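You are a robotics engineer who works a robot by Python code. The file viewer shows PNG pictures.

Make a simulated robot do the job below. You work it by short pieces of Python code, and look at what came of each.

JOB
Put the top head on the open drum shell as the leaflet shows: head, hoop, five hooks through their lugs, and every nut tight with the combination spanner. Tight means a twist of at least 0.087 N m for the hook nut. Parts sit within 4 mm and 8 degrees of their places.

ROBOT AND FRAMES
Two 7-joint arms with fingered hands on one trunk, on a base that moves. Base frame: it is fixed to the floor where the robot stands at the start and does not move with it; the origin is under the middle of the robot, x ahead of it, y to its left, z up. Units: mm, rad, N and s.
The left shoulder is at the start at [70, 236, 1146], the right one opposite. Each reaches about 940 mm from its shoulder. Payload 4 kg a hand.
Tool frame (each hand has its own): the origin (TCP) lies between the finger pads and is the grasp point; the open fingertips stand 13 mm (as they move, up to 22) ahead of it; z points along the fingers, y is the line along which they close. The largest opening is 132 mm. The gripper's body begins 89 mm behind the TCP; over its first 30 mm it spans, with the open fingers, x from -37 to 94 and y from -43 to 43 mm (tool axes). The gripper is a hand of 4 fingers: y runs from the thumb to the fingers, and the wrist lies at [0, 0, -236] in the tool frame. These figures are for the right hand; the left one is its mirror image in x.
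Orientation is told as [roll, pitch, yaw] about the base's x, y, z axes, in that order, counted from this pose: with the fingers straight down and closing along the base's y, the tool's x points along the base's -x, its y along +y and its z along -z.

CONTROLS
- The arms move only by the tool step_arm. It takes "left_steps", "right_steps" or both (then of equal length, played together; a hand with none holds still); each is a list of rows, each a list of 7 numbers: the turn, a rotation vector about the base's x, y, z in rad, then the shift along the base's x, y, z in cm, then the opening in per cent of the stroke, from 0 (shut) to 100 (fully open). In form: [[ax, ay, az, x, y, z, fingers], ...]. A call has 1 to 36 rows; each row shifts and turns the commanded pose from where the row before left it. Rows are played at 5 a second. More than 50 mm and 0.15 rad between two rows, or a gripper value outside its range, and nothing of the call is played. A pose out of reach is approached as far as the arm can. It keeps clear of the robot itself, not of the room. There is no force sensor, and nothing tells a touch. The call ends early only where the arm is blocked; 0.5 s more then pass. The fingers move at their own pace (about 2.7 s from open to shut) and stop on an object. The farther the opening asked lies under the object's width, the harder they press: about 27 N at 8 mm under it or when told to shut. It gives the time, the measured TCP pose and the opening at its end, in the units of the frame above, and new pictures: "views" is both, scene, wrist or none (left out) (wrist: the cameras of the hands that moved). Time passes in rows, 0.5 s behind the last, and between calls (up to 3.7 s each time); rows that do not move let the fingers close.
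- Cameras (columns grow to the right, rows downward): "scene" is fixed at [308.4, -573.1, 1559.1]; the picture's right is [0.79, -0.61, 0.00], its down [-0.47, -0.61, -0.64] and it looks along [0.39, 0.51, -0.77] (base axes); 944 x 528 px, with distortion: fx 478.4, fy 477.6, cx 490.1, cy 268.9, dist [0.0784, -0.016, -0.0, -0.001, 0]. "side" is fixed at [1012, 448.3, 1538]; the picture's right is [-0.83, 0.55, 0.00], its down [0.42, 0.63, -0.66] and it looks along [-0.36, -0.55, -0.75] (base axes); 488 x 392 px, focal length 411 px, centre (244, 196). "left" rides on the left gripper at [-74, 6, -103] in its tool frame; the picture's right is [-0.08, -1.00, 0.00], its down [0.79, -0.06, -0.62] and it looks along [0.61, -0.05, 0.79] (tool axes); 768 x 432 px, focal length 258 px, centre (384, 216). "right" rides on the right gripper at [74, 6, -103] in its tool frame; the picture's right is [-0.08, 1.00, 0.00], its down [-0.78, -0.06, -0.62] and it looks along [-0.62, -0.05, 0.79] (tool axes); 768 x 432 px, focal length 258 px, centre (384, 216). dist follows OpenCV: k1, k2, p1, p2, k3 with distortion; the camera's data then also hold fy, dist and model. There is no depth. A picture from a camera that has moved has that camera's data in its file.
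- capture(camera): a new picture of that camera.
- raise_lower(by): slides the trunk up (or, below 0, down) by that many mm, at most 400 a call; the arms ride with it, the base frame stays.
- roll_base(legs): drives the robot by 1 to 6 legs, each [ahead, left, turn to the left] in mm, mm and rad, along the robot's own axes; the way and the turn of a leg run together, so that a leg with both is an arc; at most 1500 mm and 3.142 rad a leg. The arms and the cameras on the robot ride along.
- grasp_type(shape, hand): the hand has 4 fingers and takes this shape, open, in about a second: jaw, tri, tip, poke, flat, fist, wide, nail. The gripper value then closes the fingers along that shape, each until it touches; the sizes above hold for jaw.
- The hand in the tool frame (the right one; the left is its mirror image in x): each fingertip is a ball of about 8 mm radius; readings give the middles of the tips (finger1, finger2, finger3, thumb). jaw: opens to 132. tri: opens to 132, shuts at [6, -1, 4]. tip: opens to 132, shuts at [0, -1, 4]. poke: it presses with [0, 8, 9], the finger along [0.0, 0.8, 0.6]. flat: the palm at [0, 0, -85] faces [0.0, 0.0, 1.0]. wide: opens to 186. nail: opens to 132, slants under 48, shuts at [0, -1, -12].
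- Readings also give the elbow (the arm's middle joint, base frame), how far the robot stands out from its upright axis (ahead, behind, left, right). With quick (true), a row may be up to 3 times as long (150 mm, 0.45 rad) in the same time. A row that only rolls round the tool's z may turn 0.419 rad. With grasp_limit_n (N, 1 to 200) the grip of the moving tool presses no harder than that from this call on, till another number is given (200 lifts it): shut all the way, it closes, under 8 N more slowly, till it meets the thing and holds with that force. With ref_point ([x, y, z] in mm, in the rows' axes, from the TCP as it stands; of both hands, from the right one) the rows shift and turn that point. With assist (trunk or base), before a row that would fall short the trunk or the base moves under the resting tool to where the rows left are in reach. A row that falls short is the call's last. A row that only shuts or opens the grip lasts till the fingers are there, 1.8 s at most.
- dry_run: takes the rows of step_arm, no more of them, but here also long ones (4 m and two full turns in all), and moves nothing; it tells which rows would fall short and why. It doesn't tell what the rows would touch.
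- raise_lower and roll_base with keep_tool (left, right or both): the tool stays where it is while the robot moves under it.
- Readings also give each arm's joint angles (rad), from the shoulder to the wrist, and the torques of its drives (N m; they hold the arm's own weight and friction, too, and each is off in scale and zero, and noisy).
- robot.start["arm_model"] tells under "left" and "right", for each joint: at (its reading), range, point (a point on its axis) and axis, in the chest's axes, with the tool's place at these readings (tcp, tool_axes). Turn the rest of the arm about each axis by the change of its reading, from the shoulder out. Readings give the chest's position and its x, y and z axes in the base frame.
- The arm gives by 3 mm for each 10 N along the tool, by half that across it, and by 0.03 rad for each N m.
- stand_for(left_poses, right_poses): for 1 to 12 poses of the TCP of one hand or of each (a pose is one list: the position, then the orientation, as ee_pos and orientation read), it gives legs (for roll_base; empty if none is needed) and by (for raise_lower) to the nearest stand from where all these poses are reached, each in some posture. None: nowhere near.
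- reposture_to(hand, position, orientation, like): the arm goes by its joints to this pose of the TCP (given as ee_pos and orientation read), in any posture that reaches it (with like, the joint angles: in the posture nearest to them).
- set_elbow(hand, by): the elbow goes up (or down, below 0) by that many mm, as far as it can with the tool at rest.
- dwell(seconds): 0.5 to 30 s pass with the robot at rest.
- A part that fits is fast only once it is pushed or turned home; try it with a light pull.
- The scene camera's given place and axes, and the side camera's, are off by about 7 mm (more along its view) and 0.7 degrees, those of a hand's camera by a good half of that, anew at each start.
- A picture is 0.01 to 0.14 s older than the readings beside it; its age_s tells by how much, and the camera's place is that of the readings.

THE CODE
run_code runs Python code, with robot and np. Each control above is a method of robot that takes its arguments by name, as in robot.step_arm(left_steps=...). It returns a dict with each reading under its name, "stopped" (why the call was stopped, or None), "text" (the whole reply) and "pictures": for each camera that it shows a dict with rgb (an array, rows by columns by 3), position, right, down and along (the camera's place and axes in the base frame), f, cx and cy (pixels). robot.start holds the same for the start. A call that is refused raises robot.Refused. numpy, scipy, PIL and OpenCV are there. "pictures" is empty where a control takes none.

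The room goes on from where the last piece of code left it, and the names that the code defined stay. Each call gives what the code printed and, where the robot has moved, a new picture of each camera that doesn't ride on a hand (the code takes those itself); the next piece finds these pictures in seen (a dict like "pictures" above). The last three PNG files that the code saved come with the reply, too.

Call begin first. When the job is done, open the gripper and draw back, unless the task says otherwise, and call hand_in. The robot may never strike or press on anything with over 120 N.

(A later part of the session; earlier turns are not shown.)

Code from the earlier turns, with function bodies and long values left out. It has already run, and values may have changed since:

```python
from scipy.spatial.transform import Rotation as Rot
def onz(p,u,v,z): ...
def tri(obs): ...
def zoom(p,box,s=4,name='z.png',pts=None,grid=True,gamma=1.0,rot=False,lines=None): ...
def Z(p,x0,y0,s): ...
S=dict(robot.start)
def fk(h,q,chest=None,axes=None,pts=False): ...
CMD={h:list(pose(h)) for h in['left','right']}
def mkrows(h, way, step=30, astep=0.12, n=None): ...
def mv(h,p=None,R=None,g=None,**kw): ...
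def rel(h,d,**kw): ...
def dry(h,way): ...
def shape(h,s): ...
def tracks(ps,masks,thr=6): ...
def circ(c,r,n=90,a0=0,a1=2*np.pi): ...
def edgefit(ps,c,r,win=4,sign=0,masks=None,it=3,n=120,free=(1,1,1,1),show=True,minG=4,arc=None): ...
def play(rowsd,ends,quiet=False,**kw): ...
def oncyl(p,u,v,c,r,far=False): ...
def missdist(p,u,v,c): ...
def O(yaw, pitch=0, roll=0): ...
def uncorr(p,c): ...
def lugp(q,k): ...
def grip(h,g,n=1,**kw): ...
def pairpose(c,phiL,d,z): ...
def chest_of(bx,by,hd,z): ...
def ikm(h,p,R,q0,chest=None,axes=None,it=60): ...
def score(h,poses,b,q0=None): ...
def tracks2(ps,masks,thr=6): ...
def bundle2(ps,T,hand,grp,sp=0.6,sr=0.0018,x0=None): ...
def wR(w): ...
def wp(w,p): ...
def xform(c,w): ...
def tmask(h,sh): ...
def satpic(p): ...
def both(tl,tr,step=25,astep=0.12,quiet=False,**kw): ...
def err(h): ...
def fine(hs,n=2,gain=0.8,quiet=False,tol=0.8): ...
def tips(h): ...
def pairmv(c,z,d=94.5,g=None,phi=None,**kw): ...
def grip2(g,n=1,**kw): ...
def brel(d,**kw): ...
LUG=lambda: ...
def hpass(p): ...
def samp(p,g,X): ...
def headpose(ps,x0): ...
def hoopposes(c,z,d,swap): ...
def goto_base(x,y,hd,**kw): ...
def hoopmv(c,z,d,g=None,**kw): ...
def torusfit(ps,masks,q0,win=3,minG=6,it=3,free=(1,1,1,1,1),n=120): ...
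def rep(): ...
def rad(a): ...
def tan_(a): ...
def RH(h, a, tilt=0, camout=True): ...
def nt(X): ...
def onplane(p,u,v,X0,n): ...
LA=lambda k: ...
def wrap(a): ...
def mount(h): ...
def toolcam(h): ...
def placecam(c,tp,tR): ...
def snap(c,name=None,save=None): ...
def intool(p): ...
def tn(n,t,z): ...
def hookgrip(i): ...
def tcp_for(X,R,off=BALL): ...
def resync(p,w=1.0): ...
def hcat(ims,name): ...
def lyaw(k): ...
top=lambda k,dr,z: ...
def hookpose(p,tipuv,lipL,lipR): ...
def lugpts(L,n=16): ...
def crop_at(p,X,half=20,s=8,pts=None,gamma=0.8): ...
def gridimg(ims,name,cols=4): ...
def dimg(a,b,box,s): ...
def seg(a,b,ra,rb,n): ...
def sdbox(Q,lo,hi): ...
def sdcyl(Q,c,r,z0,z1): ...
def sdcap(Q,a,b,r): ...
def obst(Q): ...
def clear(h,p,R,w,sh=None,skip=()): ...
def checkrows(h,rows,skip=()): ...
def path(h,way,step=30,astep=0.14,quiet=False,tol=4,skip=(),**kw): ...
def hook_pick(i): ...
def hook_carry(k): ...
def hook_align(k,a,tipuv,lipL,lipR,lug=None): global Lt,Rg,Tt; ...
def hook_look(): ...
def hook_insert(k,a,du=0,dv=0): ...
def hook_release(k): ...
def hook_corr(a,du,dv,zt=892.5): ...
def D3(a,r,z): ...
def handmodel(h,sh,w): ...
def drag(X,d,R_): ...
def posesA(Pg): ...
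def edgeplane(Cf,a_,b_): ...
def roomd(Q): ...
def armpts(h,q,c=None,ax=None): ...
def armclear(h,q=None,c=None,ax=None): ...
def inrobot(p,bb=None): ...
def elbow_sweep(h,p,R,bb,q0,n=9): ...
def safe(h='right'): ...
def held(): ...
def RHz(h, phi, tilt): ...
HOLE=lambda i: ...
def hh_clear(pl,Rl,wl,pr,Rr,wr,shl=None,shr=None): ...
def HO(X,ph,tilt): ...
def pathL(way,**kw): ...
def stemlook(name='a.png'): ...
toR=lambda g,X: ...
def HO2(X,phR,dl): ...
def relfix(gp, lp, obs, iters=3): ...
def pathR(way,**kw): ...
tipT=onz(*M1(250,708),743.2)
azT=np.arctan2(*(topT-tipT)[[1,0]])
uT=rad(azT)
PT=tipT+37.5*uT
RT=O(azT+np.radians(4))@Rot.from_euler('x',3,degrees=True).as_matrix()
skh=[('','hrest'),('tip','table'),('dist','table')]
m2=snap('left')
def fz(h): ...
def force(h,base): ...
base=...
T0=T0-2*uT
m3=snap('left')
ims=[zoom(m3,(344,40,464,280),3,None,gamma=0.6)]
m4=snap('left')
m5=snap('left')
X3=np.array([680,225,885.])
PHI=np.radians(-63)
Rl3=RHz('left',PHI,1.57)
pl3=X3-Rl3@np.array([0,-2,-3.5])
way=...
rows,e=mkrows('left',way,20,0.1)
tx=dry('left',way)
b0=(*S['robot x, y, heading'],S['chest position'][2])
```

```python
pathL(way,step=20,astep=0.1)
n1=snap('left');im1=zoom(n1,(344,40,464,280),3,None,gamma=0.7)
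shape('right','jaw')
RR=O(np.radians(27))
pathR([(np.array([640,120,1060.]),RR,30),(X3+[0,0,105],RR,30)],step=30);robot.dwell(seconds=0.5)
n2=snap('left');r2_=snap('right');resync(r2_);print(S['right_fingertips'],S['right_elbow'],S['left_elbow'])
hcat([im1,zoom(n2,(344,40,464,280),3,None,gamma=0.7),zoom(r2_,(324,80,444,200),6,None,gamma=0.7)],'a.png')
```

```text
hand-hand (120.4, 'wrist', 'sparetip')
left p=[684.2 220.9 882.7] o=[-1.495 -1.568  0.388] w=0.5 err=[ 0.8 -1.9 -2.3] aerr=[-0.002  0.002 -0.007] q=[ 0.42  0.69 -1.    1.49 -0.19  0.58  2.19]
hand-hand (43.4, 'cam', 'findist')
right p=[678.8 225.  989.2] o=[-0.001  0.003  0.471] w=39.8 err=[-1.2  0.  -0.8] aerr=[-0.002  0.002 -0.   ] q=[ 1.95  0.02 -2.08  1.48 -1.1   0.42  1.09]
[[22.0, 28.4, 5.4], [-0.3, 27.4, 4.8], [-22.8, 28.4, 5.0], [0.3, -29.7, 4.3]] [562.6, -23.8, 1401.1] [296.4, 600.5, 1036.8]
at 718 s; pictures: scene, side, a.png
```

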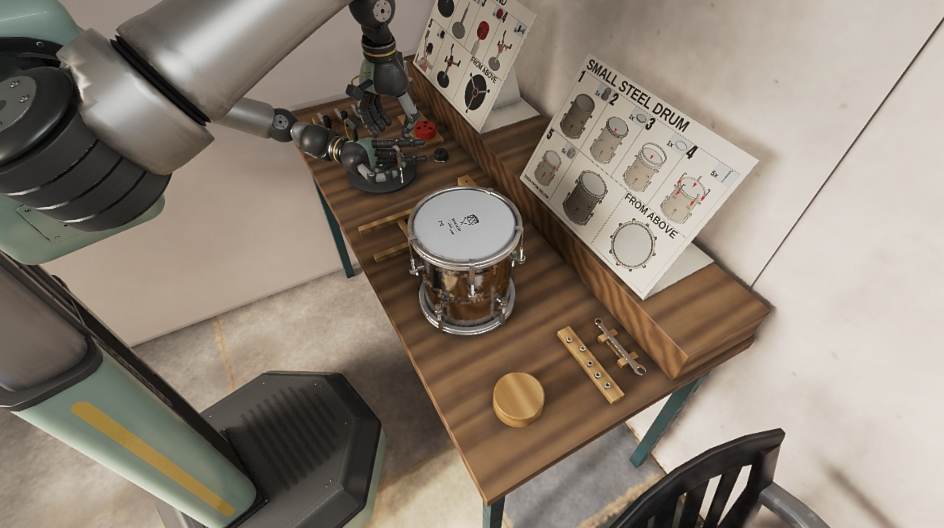

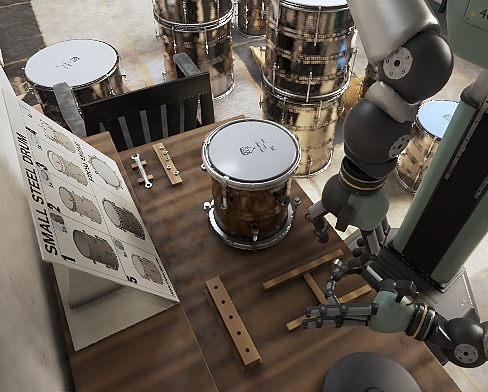

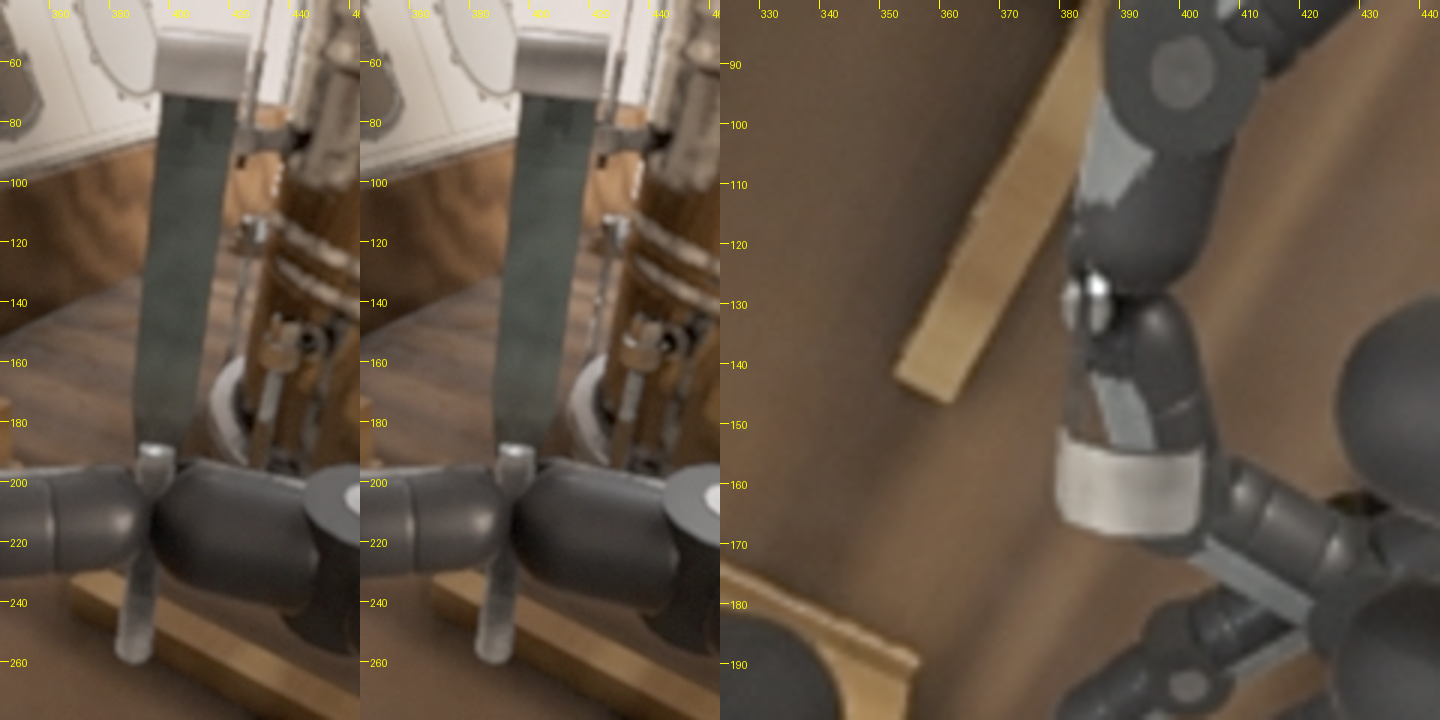

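```python
j3,e=tri([(n2,392.3,188.5),(r2_,384.3,130.5)]);print(j3,toR(n2,j3),e)
t3,e=tri([(n2,407,51),(r2_,391.5,161.5)]);print(t3,toR(n2,t3),e)
Q=Z(r2_,324,80,6)
c_a=onz(*Q(1080-720,446),t3[2]-2);c_b=onz(*Q(1190-720,452),t3[2]-2);print('claw az',np.degrees(np.arctan2(*(c_b-c_a)[[1,0]])))
c_a=onz(*Q(1085-720,531),t3[2]-2);c_b=onz(*Q(1185-720,535),t3[2]-2);print('claw az',np.degrees(np.arctan2(*(c_b-c_a)[[1,0]])))
st3=onz(*Q(1063-720,478),t3[2]-6.5);print('strap top',st3,toR(n2,st3),np.linalg.norm(st3-j3))
```

```text
[681.999 226.616 888.993] [-6.674  0.512 -4.427] [array([1.1, 0.6]), array([-0.2,  0.7])]
[680.822 231.28  941.629] [-59.318   1.319  -9.079] [array([0.9, 0.7]), array([-0. ,  0.5])]
claw az 109.58408798823942
claw az 110.39485764271821
strap top [684.6   225.306 935.129] [-52.815   2.056  -2.051] 46.22810471282676
at 718 s; pictures: none, as the robot has not moved
```

```python
PS=st3+0.42*(j3-st3);RR=O(np.radians(20))
prS=PS-RR@np.array([0,-0.8,4.5])
pathR([(prS+[0,0,45],RR,30),(prS,RR,30)],step=8,hh=5);robot.dwell(seconds=0.5)
n3=snap('left');r3=snap('right');print(r3['tp']-prS)
TR=r3['tp']+r3['tips']@r3['tR'].T
hcat([zoom(n3,(304,20,504,280),3,None,gamma=0.7,pts=[*TR,PS]),zoom(r3,(324,120,444,250),6,None,gamma=0.7,pts=[*TR,PS])],'a.png')
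```

```text
hand-hand (16.0, 'fin', 'fintip')
right p=[684.9 224.9 920.8] o=[0.001 0.    0.355] w=39.8 err=[ 1.7 -1.7  0.5] aerr=[0.001 0.    0.006] q=[ 1.82 -0.01 -2.13  1.41 -1.05  0.32  1.18]
[ 0.771 -1.077  1.549]
at 721 s; pictures: scene, side, a.png
```

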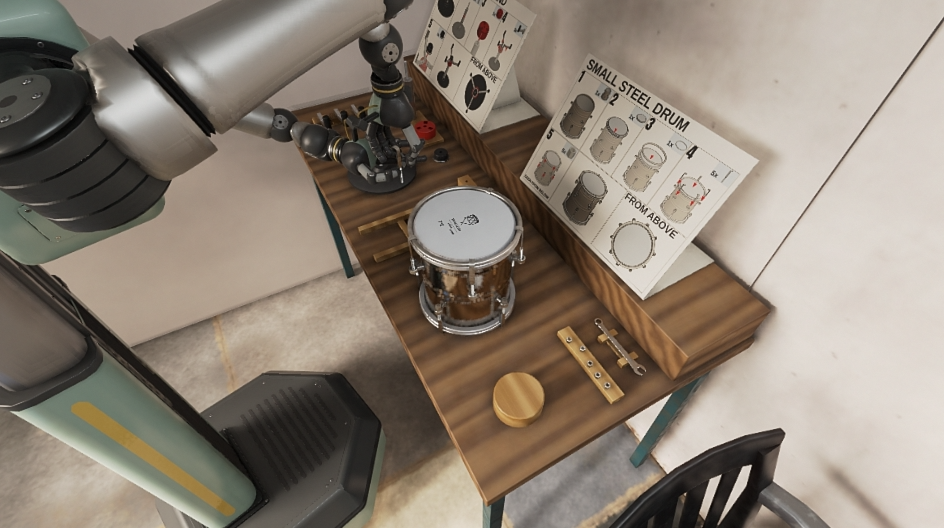

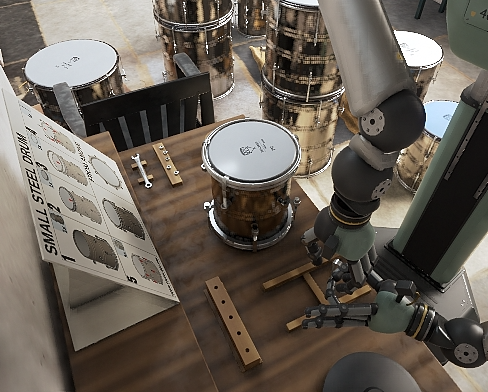

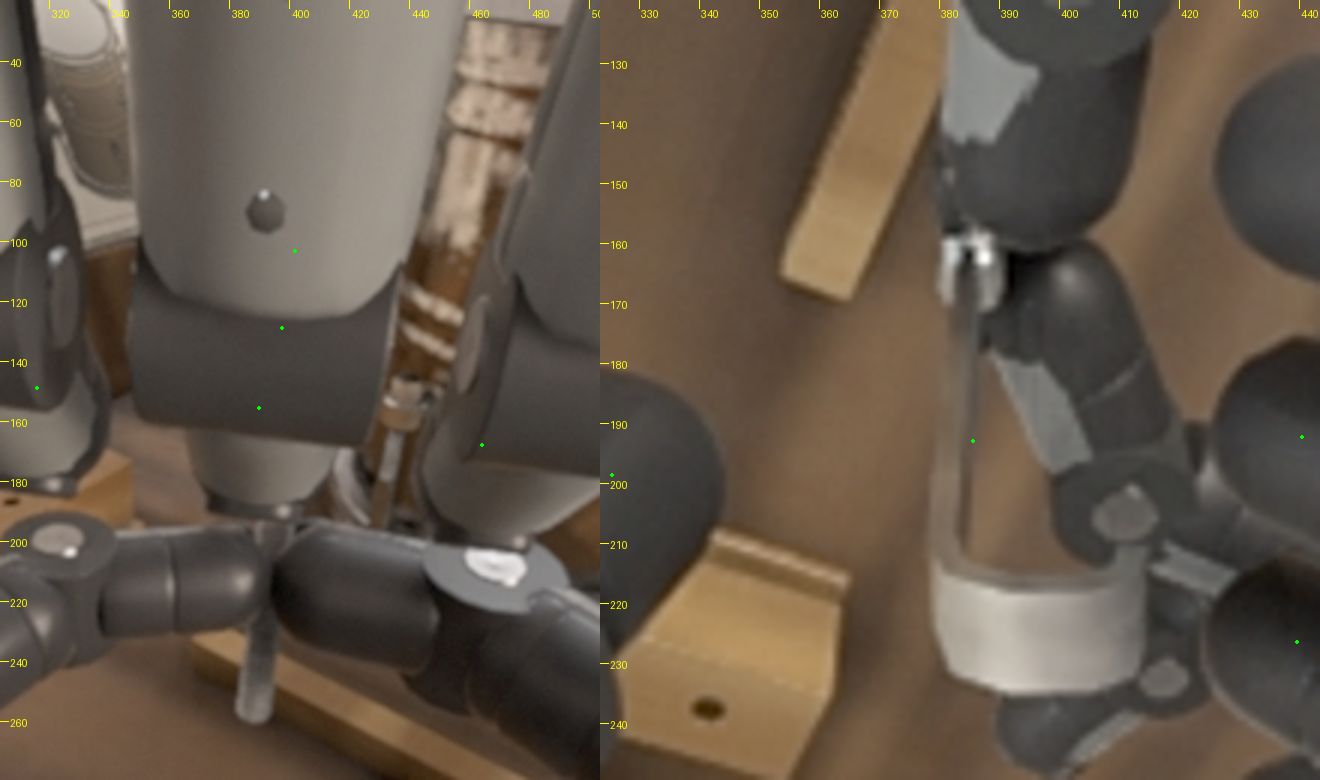

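```python
Q3=Z(r3,324,120,6)
print('top',toR(r3,onz(*Q3(1040-600,635),t3[2]-0.5)),'jun',toR(r3,onz(*Q3(972-600,265),j3[2])))
rel('right',-1.1*RR[:,1],quiet=True)
grip('right',7,5,grasp_limit_n=5)
n4=snap('left');r4=snap('right');print(S['right_grip_width'],S['right_fingertips'])
hcat([zoom(n4,(304,20,504,280),3,None,gamma=0.7),zoom(r4,(324,120,444,250),6,None,gamma=0.7)],'a.png')
```

```text
top [  0.49    5.052 -19.329] jun [ 2.907  0.639 32.808]
7.9 [[23.0, 11.4, 5.2], [0.0, 13.8, 5.3], [-23.1, 12.2, 5.5], [-0.5, -13.6, 4.3]]
at 724 s; pictures: scene, side, a.png
```

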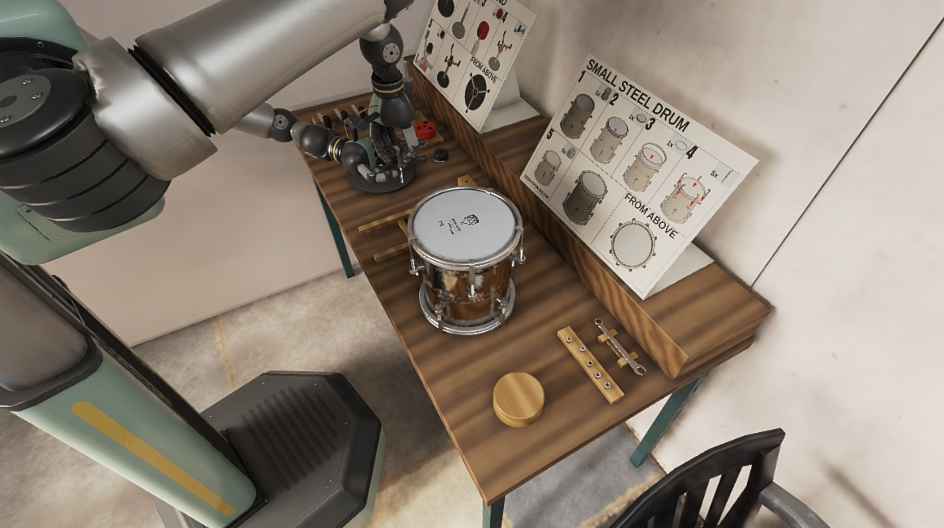

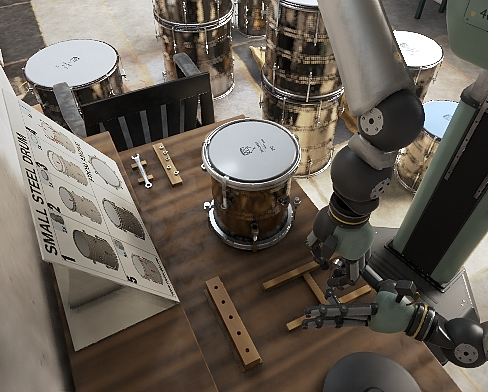

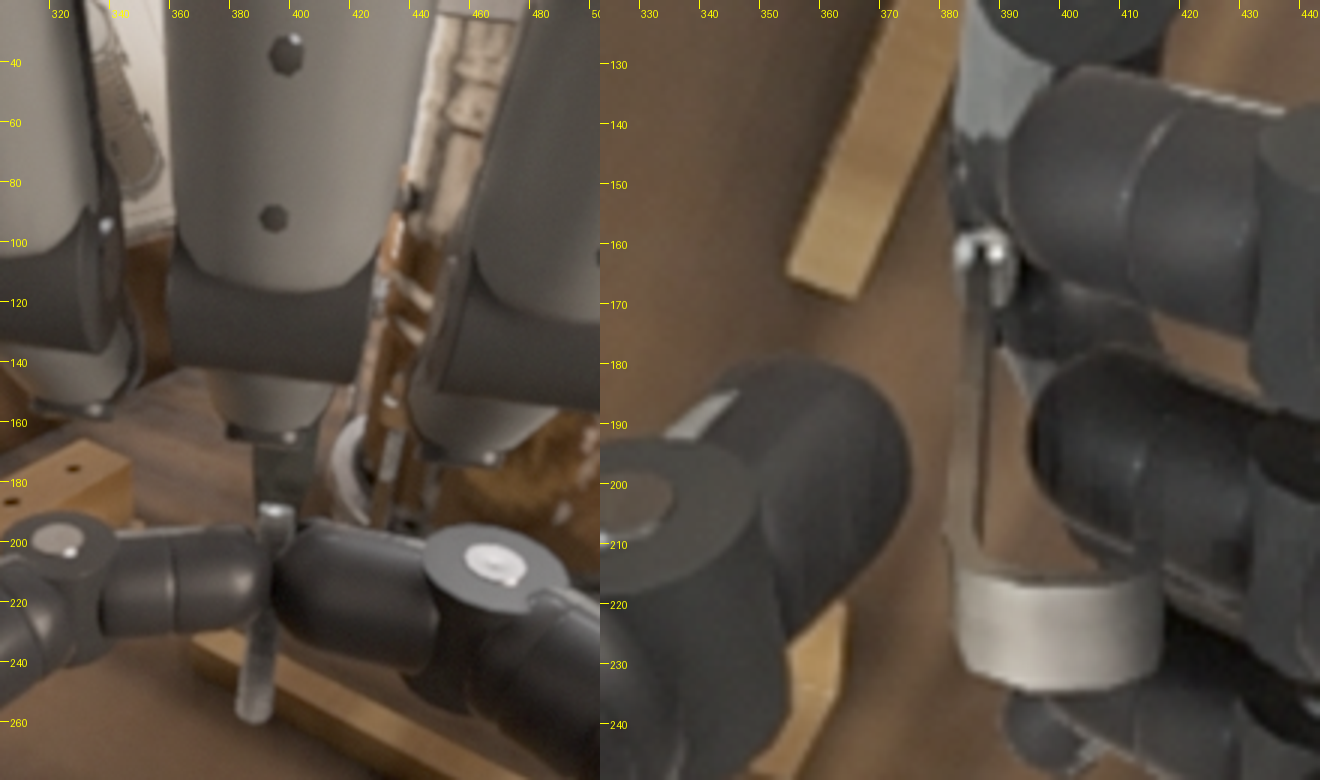

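```python
rel('right',1.0*RR[:,0],quiet=True)
grip('right',0,3,grasp_limit_n=5)
n5=snap('left');r5=snap('right');print(S['right_grip_width'],S['right_fingertips'],S['left_fingertips'])
hcat([zoom(n5,(304,20,504,280),3,None,gamma=0.7),zoom(r5,(324,120,444,250),6,None,gamma=0.7)],'a.png')
```

```text
0.0 [[22.6, 4.0, 5.4], [-0.4, 7.8, 6.5], [-22.6, 4.1, 3.6], [-0.6, -8.2, 2.9]] [[-22.1, 86.7, -0.6], [0.0, 7.0, -12.9], [23.2, 86.6, -0.1], [0.1, -9.9, -11.8]]
at 725 s; pictures: scene, side, a.png
```

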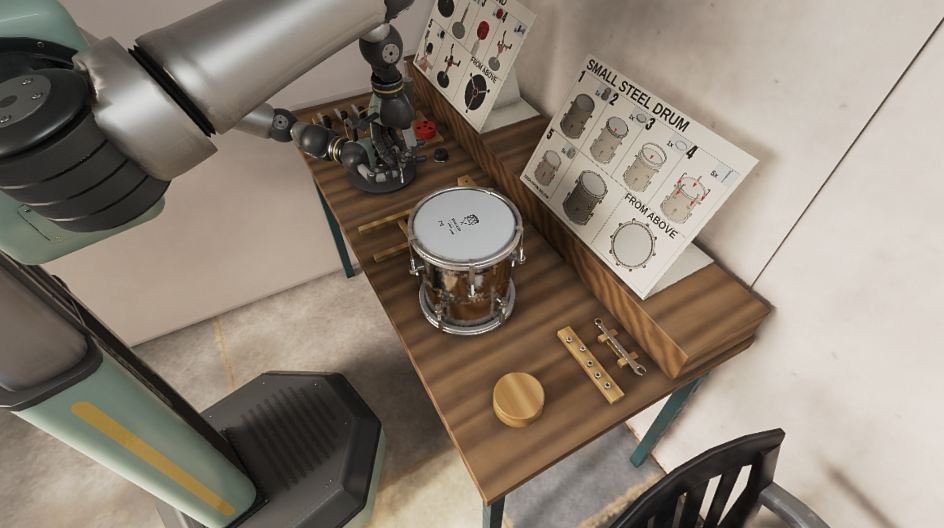

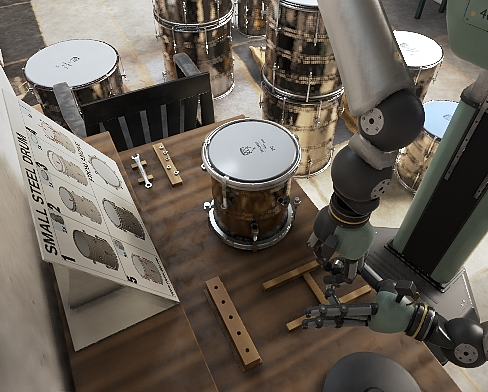

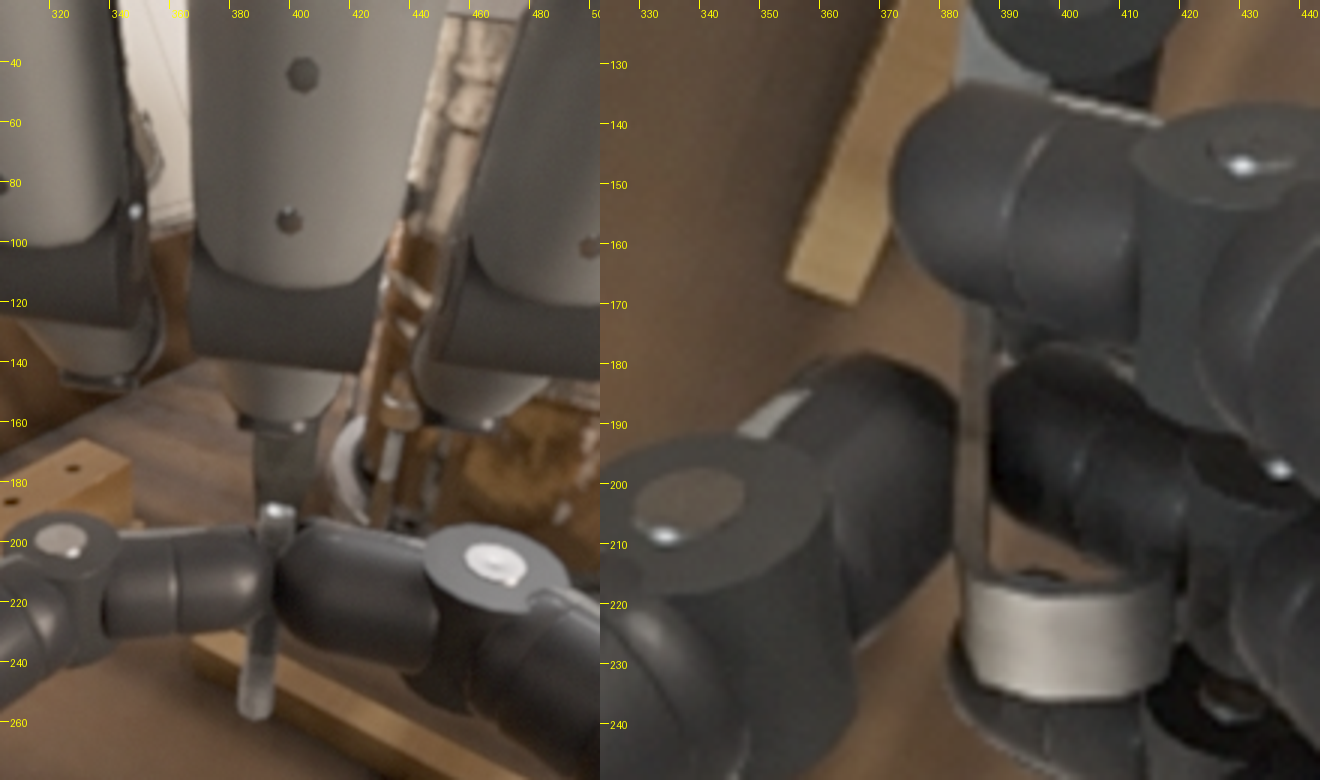

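```python
grip('left',13,3);robot.dwell(seconds=0.5)
n6=snap('left');r6=snap('right');print(S['right_grip_width'],S['right_fingertips'],S['left_fingertips'])
hcat([zoom(n6,(304,20,504,280),3,None,gamma=0.7),zoom(r6,(324,100,444,250),5.2,None,gamma=0.7)],'a.png')
```

```text
0.0 [[22.6, 4.0, 5.4], [-0.4, 7.8, 6.5], [-22.6, 4.1, 3.6], [-0.6, -8.2, 2.9]] [[-23.4, 102.9, -12.4], [-0.8, 15.8, -11.1], [23.6, 102.7, -12.0], [0.8, -18.2, -12.6]]
at 728 s; pictures: scene, side, a.png
```

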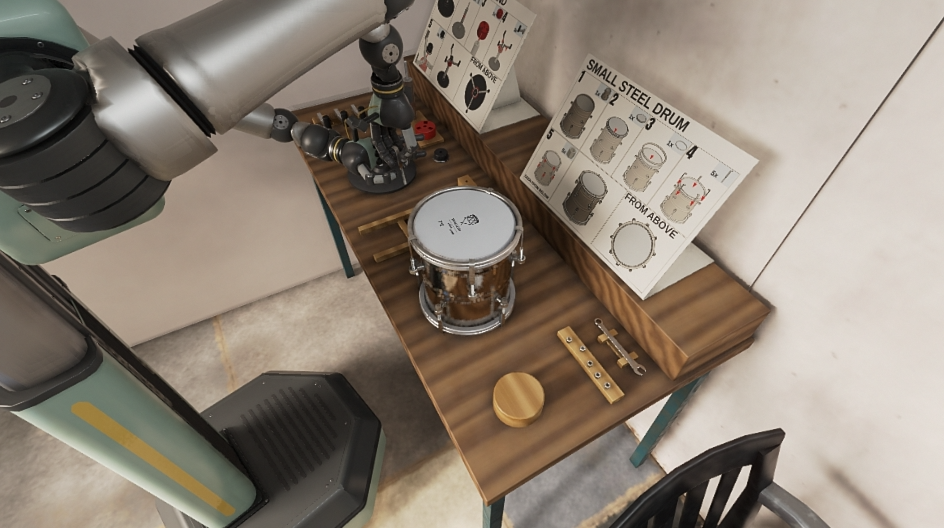

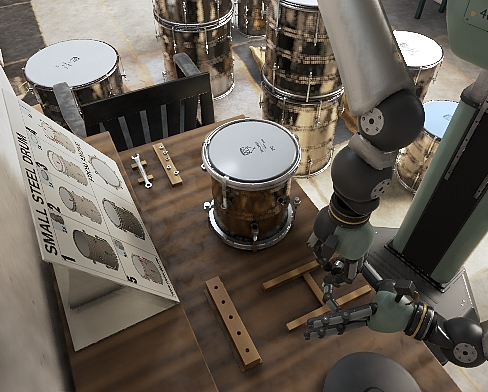

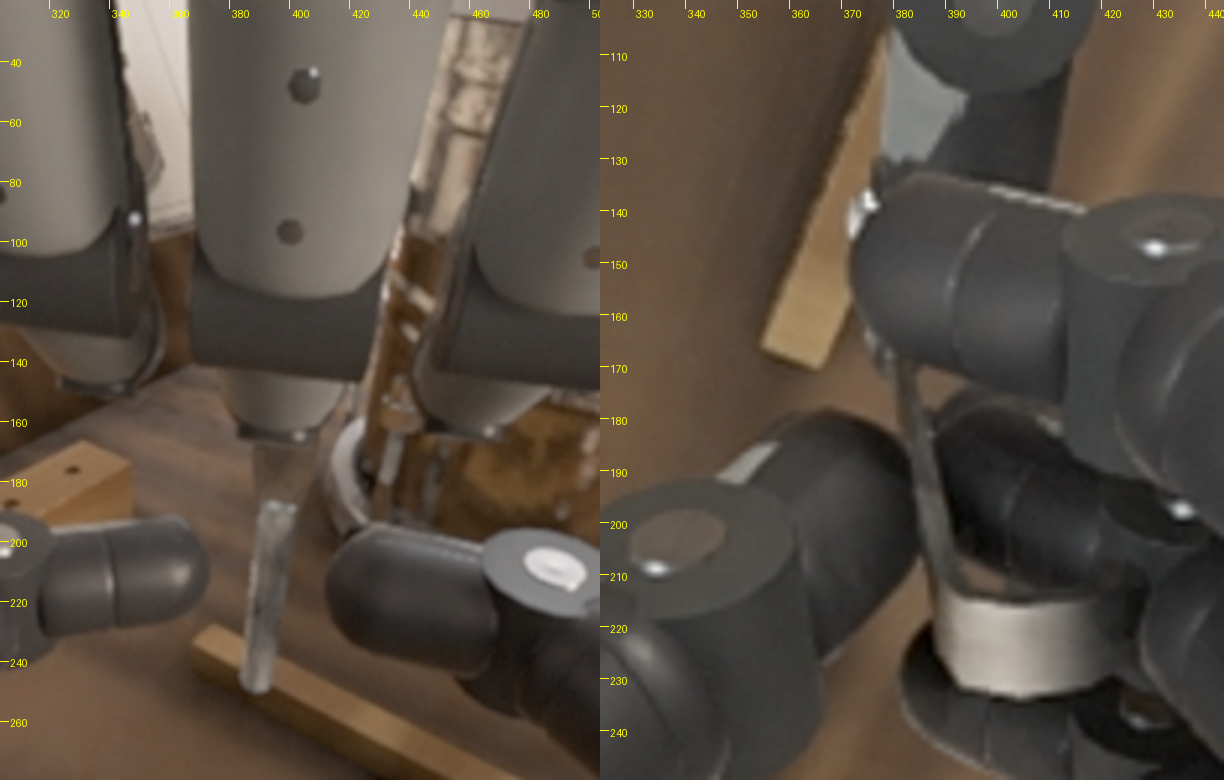

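```python
rel('left',-35*Rl3[:,2],quiet=True)
pR0=CMD['right'][0].copy();RR2=O(np.radians(187))@Rot.from_euler('x',-7,degrees=True).as_matrix()
pR2=PS-RR2@np.array([0,-0.8,4.5])
pathR([(pR0,O(np.radians(100))),(pR0,O(np.radians(180))),(pR2,RR2)],step=10,astep=0.1,hh=5);robot.dwell(seconds=0.5)
n7=snap('left');r7=snap('right');print(S['right_fingertips'])
hcat([zoom(n7,(324,20,484,240),3.6,None,gamma=0.7),zoom(r7,(324,100,444,250),5.2,None,gamma=0.7)],'a.png')
```

```text
hand-hand (22.7, 'thumbtip', 'fintip')
right p=[684.5 225.6 921.2] o=[ 0.126  0.003 -3.013] w=0.0 err=[ 1.  -0.   0.9] aerr=[-0.003 -0.003  0.006] q=[ 1.85 -0.15 -2.22  1.33 -1.08  0.41 -1.7 ]
[[23.3, 3.1, 5.8], [0.5, 6.6, 5.9], [-22.6, 4.1, 3.6], [-0.6, -8.2, 2.9]]
at 736 s; pictures: scene, side, a.png
```

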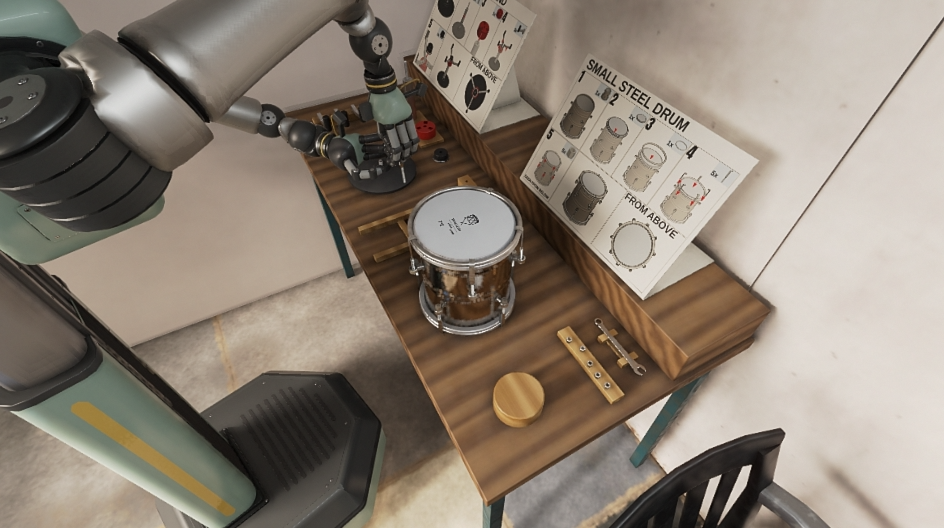

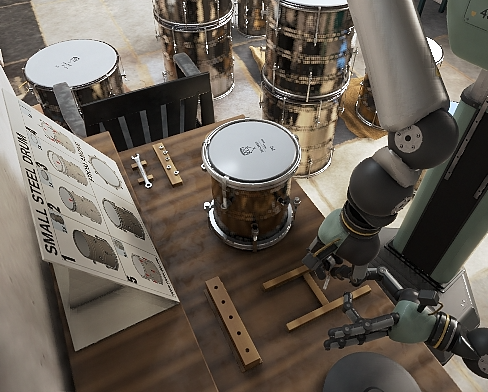

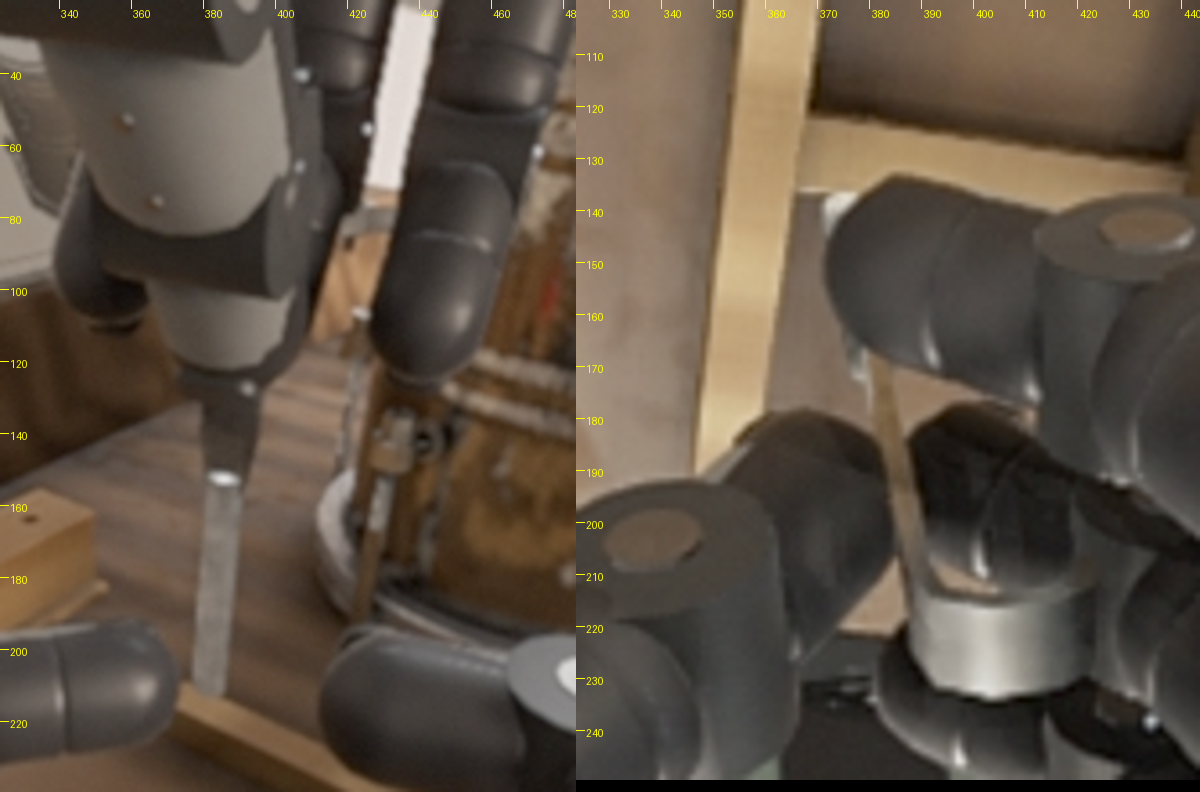

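```python
j7,e=tri([(n7,385.2,152.8),(r7,381,167.5)]);print(j7,toR(r7,j7),e)
t7,e=tri([(n7,381.3,211),(r7,375,140.5)]);print(t7,toR(r7,t7),e,np.linalg.norm(j7-t7))
j6,e=tri([(n6,395.8,188),(r6,381,167.5)]);t6,e2=tri([(n6,388.3,248.3),(r6,375.5,141)]);print('ref',toR(r6,j6),toR(r6,t6),toR(n6,j6),toR(n6,t6),e,e2)
j5,e=tri([(n5,395.7,189.5),(r4,387.5,164)]);print('caged',toR(n5,j5),e)
a7=(j7-t7)/np.linalg.norm(j7-t7);print(np.degrees(a7[:2]))
resync(n7)
Rl4=Rot.from_rotvec(np.cross(-n7['tR'][:,0],a7)).as_matrix()@n7['tR']
plg=(j7-9*a7)-Rl4@np.array([0,-1.2,-5.5]);print(plg-CMD['left'][0])
pathL([(plg-10*Rl4[:,2],Rl4,13),(plg,Rl4,13)],step=6,quiet=True,hh=2);robot.dwell(seconds=0.5)
n8=snap('left');r8=snap('right');print(n8['tp']-plg)
hcat([zoom(n8,(334,130,454,280),5.2,None,gamma=0.7),zoom(r8,(324,100,444,250),5.2,None,gamma=0.7)],'a.png')
```

```text
[685.875 224.924 889.404] [ 1.271 -2.383 32.643] [array([ 0.9, -0.4]), array([-0.5, -0.8])]
[685.61  224.246 847.849] [ 0.829 -6.941 73.951] [array([ 0.4, -0.1]), array([-0.2, -0.3])] 41.561692728717276
ref [ 1.618 -2.031 31.044] [ 1.088 -6.173 73.537] [-6.281 -0.66  -2.711] [36.22  -0.398  1.382] [array([-0.1, -0.1]), array([ 0. , -0.1])] [array([-1. , -0.8]), array([ 0.3, -1. ])]
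caged [-7.149 -0.271 -5.129] [array([-0.4, -0.3]), array([ 0.1, -0.4])]
[0.366 0.934]
[ 21.267 -32.311  -2.065]
hand-hand (20.4, 'thumbdist', 'fintip')
[0.687 0.206 1.047]
at 738 s; pictures: scene, side, a.png
```

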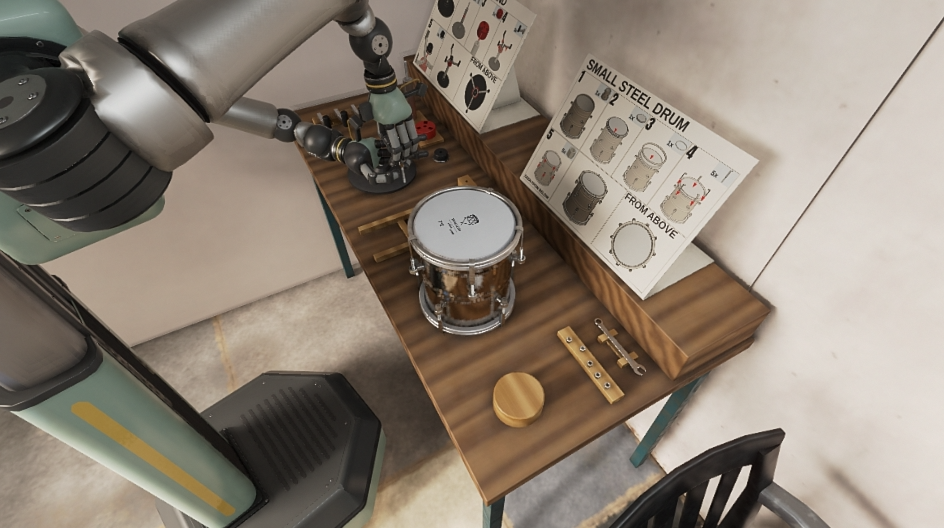

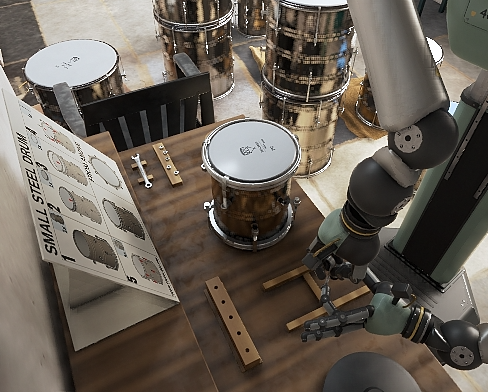

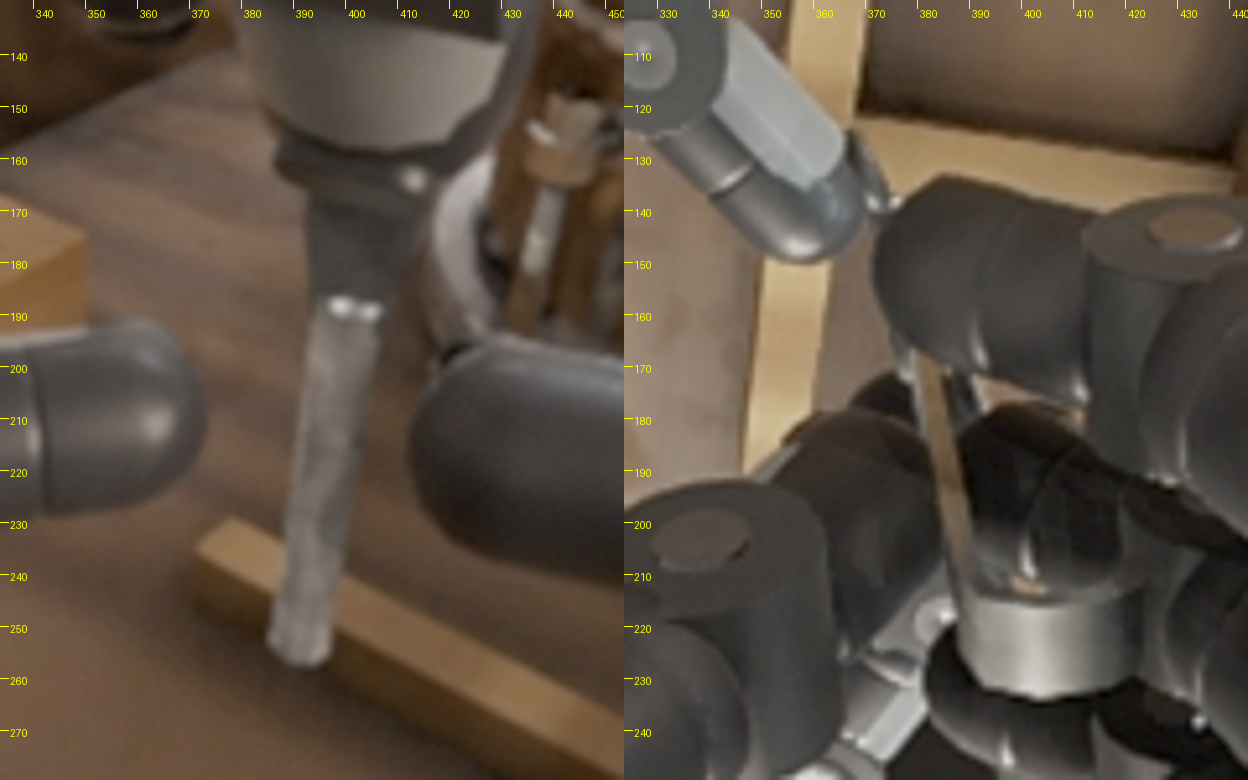

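```python
rel('left',2.3*Rl4[:,2]-1.3*Rl4[:,1],quiet=True)
n9=snap('left');r9=snap('right')
ims=[zoom(n9,(334,130,454,280),3.6,None,gamma=0.7),zoom(r9,(324,100,444,250),3.6,None,gamma=0.7)]
grip('left',0,5,grasp_limit_n=5);print(S['left_fingertips'],S['right_fingertips'])
n10=snap('left');r10=snap('right')
ims+=[zoom(n10,(334,130,454,280),3.6,None,gamma=0.7),zoom(r10,(324,100,444,250),3.6,None,gamma=0.7)]
gridimg(ims,'a.png',2)
```

```text
[[-23.1, 86.4, -1.3], [-0.3, 6.3, -10.8], [23.1, 86.7, -1.6], [-0.4, -11.0, -12.5]] [[23.3, 3.1, 5.8], [0.5, 6.6, 5.9], [-22.6, 4.1, 3.6], [-0.6, -8.2, 2.9]]
at 741 s; pictures: scene, side, a.png
```

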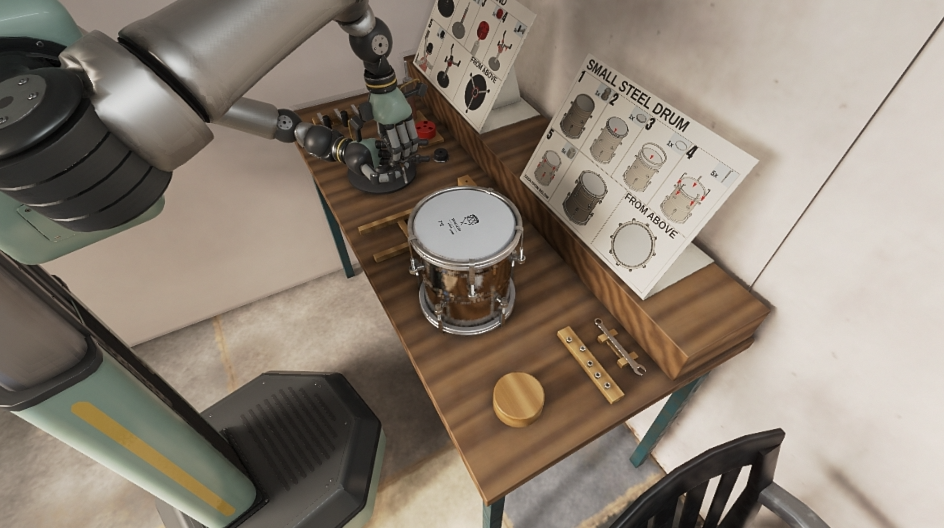

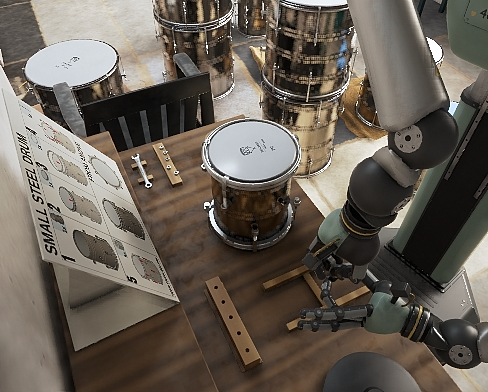

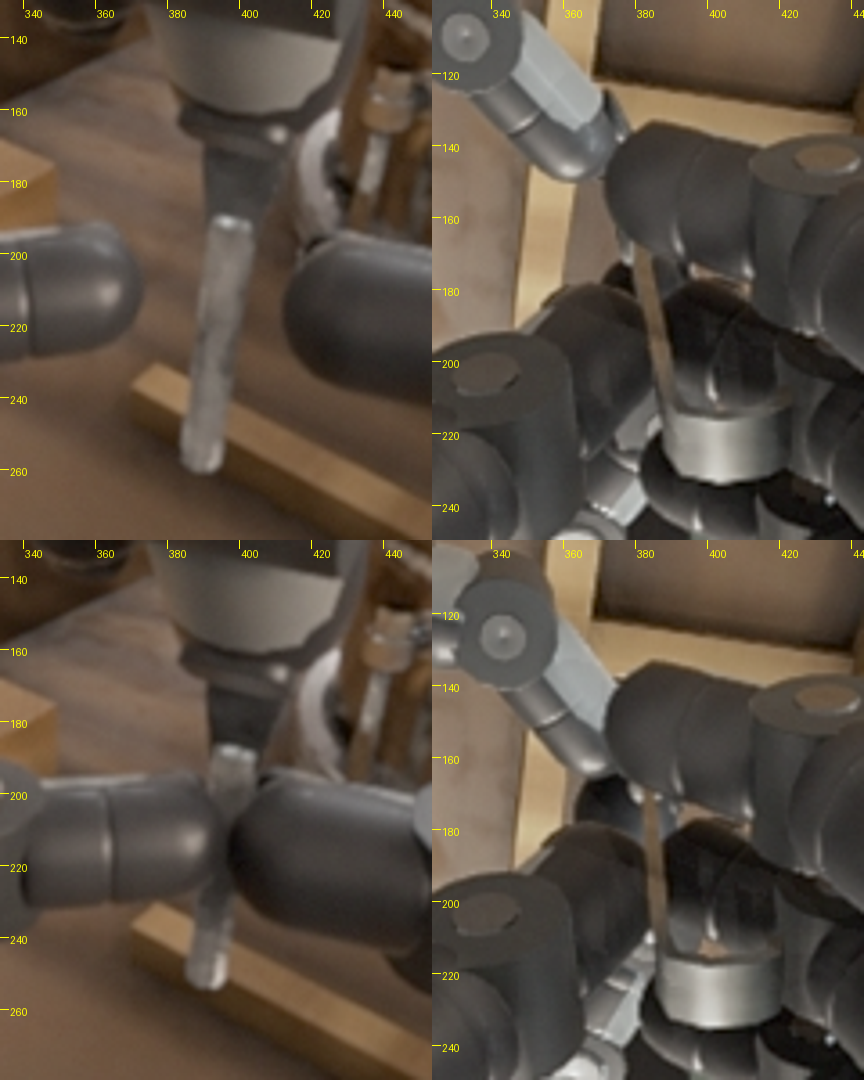

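```python
grip('right',4,3);robot.dwell(seconds=1.5)
n11=snap('left');r11=snap('right');print(S['left_fingertips'],S['right_fingertips'],S['right_grip_width'])
ims=ims[2:]+[zoom(n11,(334,130,454,280),3.6,None,gamma=0.7),zoom(r11,(324,100,444,250),3.6,None,gamma=0.7)]
gridimg(ims,'a.png',2)
```

```text
[[-23.0, 85.8, 0.2], [-0.3, 6.3, -10.8], [22.9, 82.2, 0.8], [-0.4, -11.0, -12.5]] [[22.8, 10.9, 4.7], [-0.4, 11.2, 4.4], [-22.5, 10.2, 4.7], [0.1, -12.3, 3.5]] 5.8
at 744 s; pictures: scene, side, a.png
```

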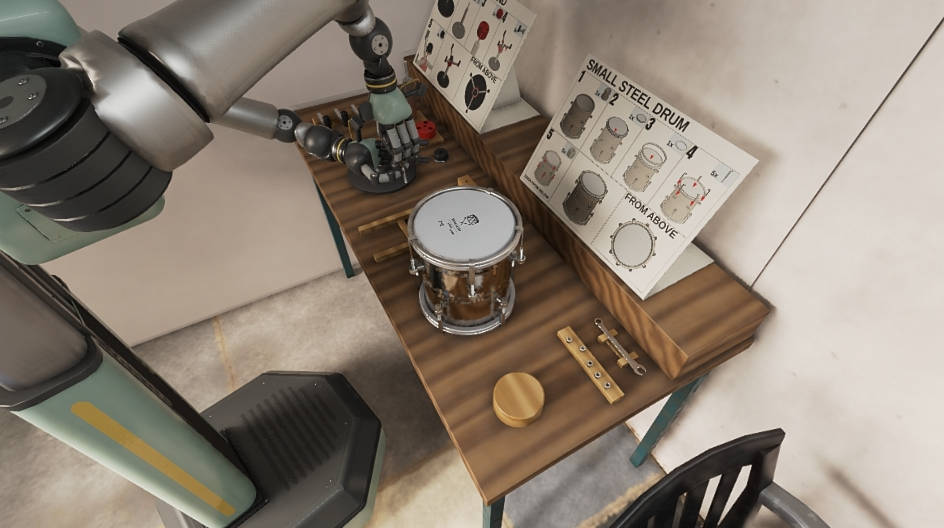

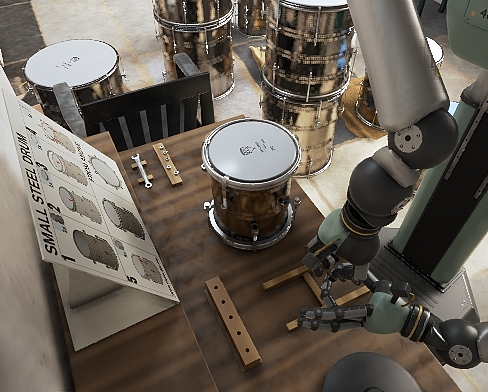

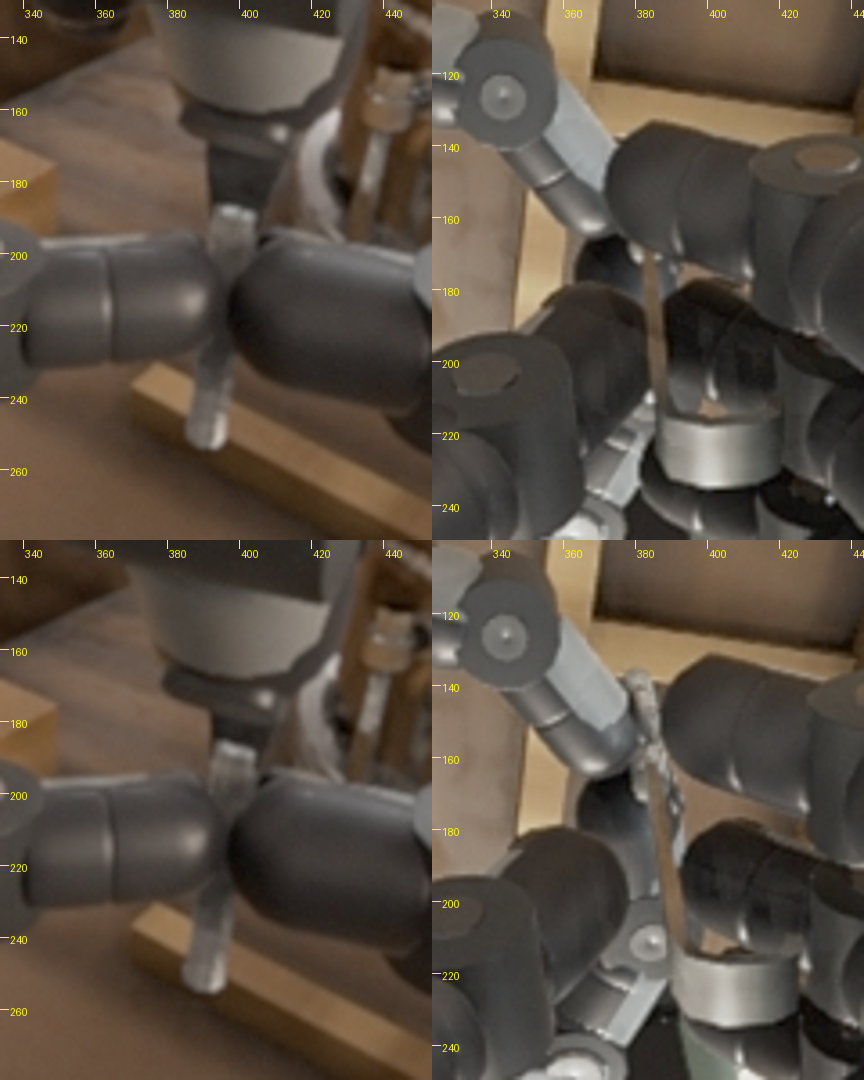

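```python
ims=[]
for g_ in(9,30):
    grip('right',g_,3);robot.dwell(seconds=0.5)
    n12=snap('left');r12=snap('right');print(S['left_fingertips'][1::2],S['right_grip_width'])
    ims+=[zoom(n12,(334,130,454,280),3.6,None,gamma=0.7),zoom(r12,(324,100,444,250),3.6,None,gamma=0.7)]
    if S['left_fingertips'][1][1]-S['left_fingertips'][3][1]<15:break
gridimg(ims,'a.png',2)
```

```text
[[-0.3, 6.3, -10.8], [-0.4, -11.0, -12.5]] 11.7
[[-0.3, 6.3, -10.8], [-0.4, -11.0, -12.5]] 38.9
at 748 s; pictures: scene, side, a.png
```

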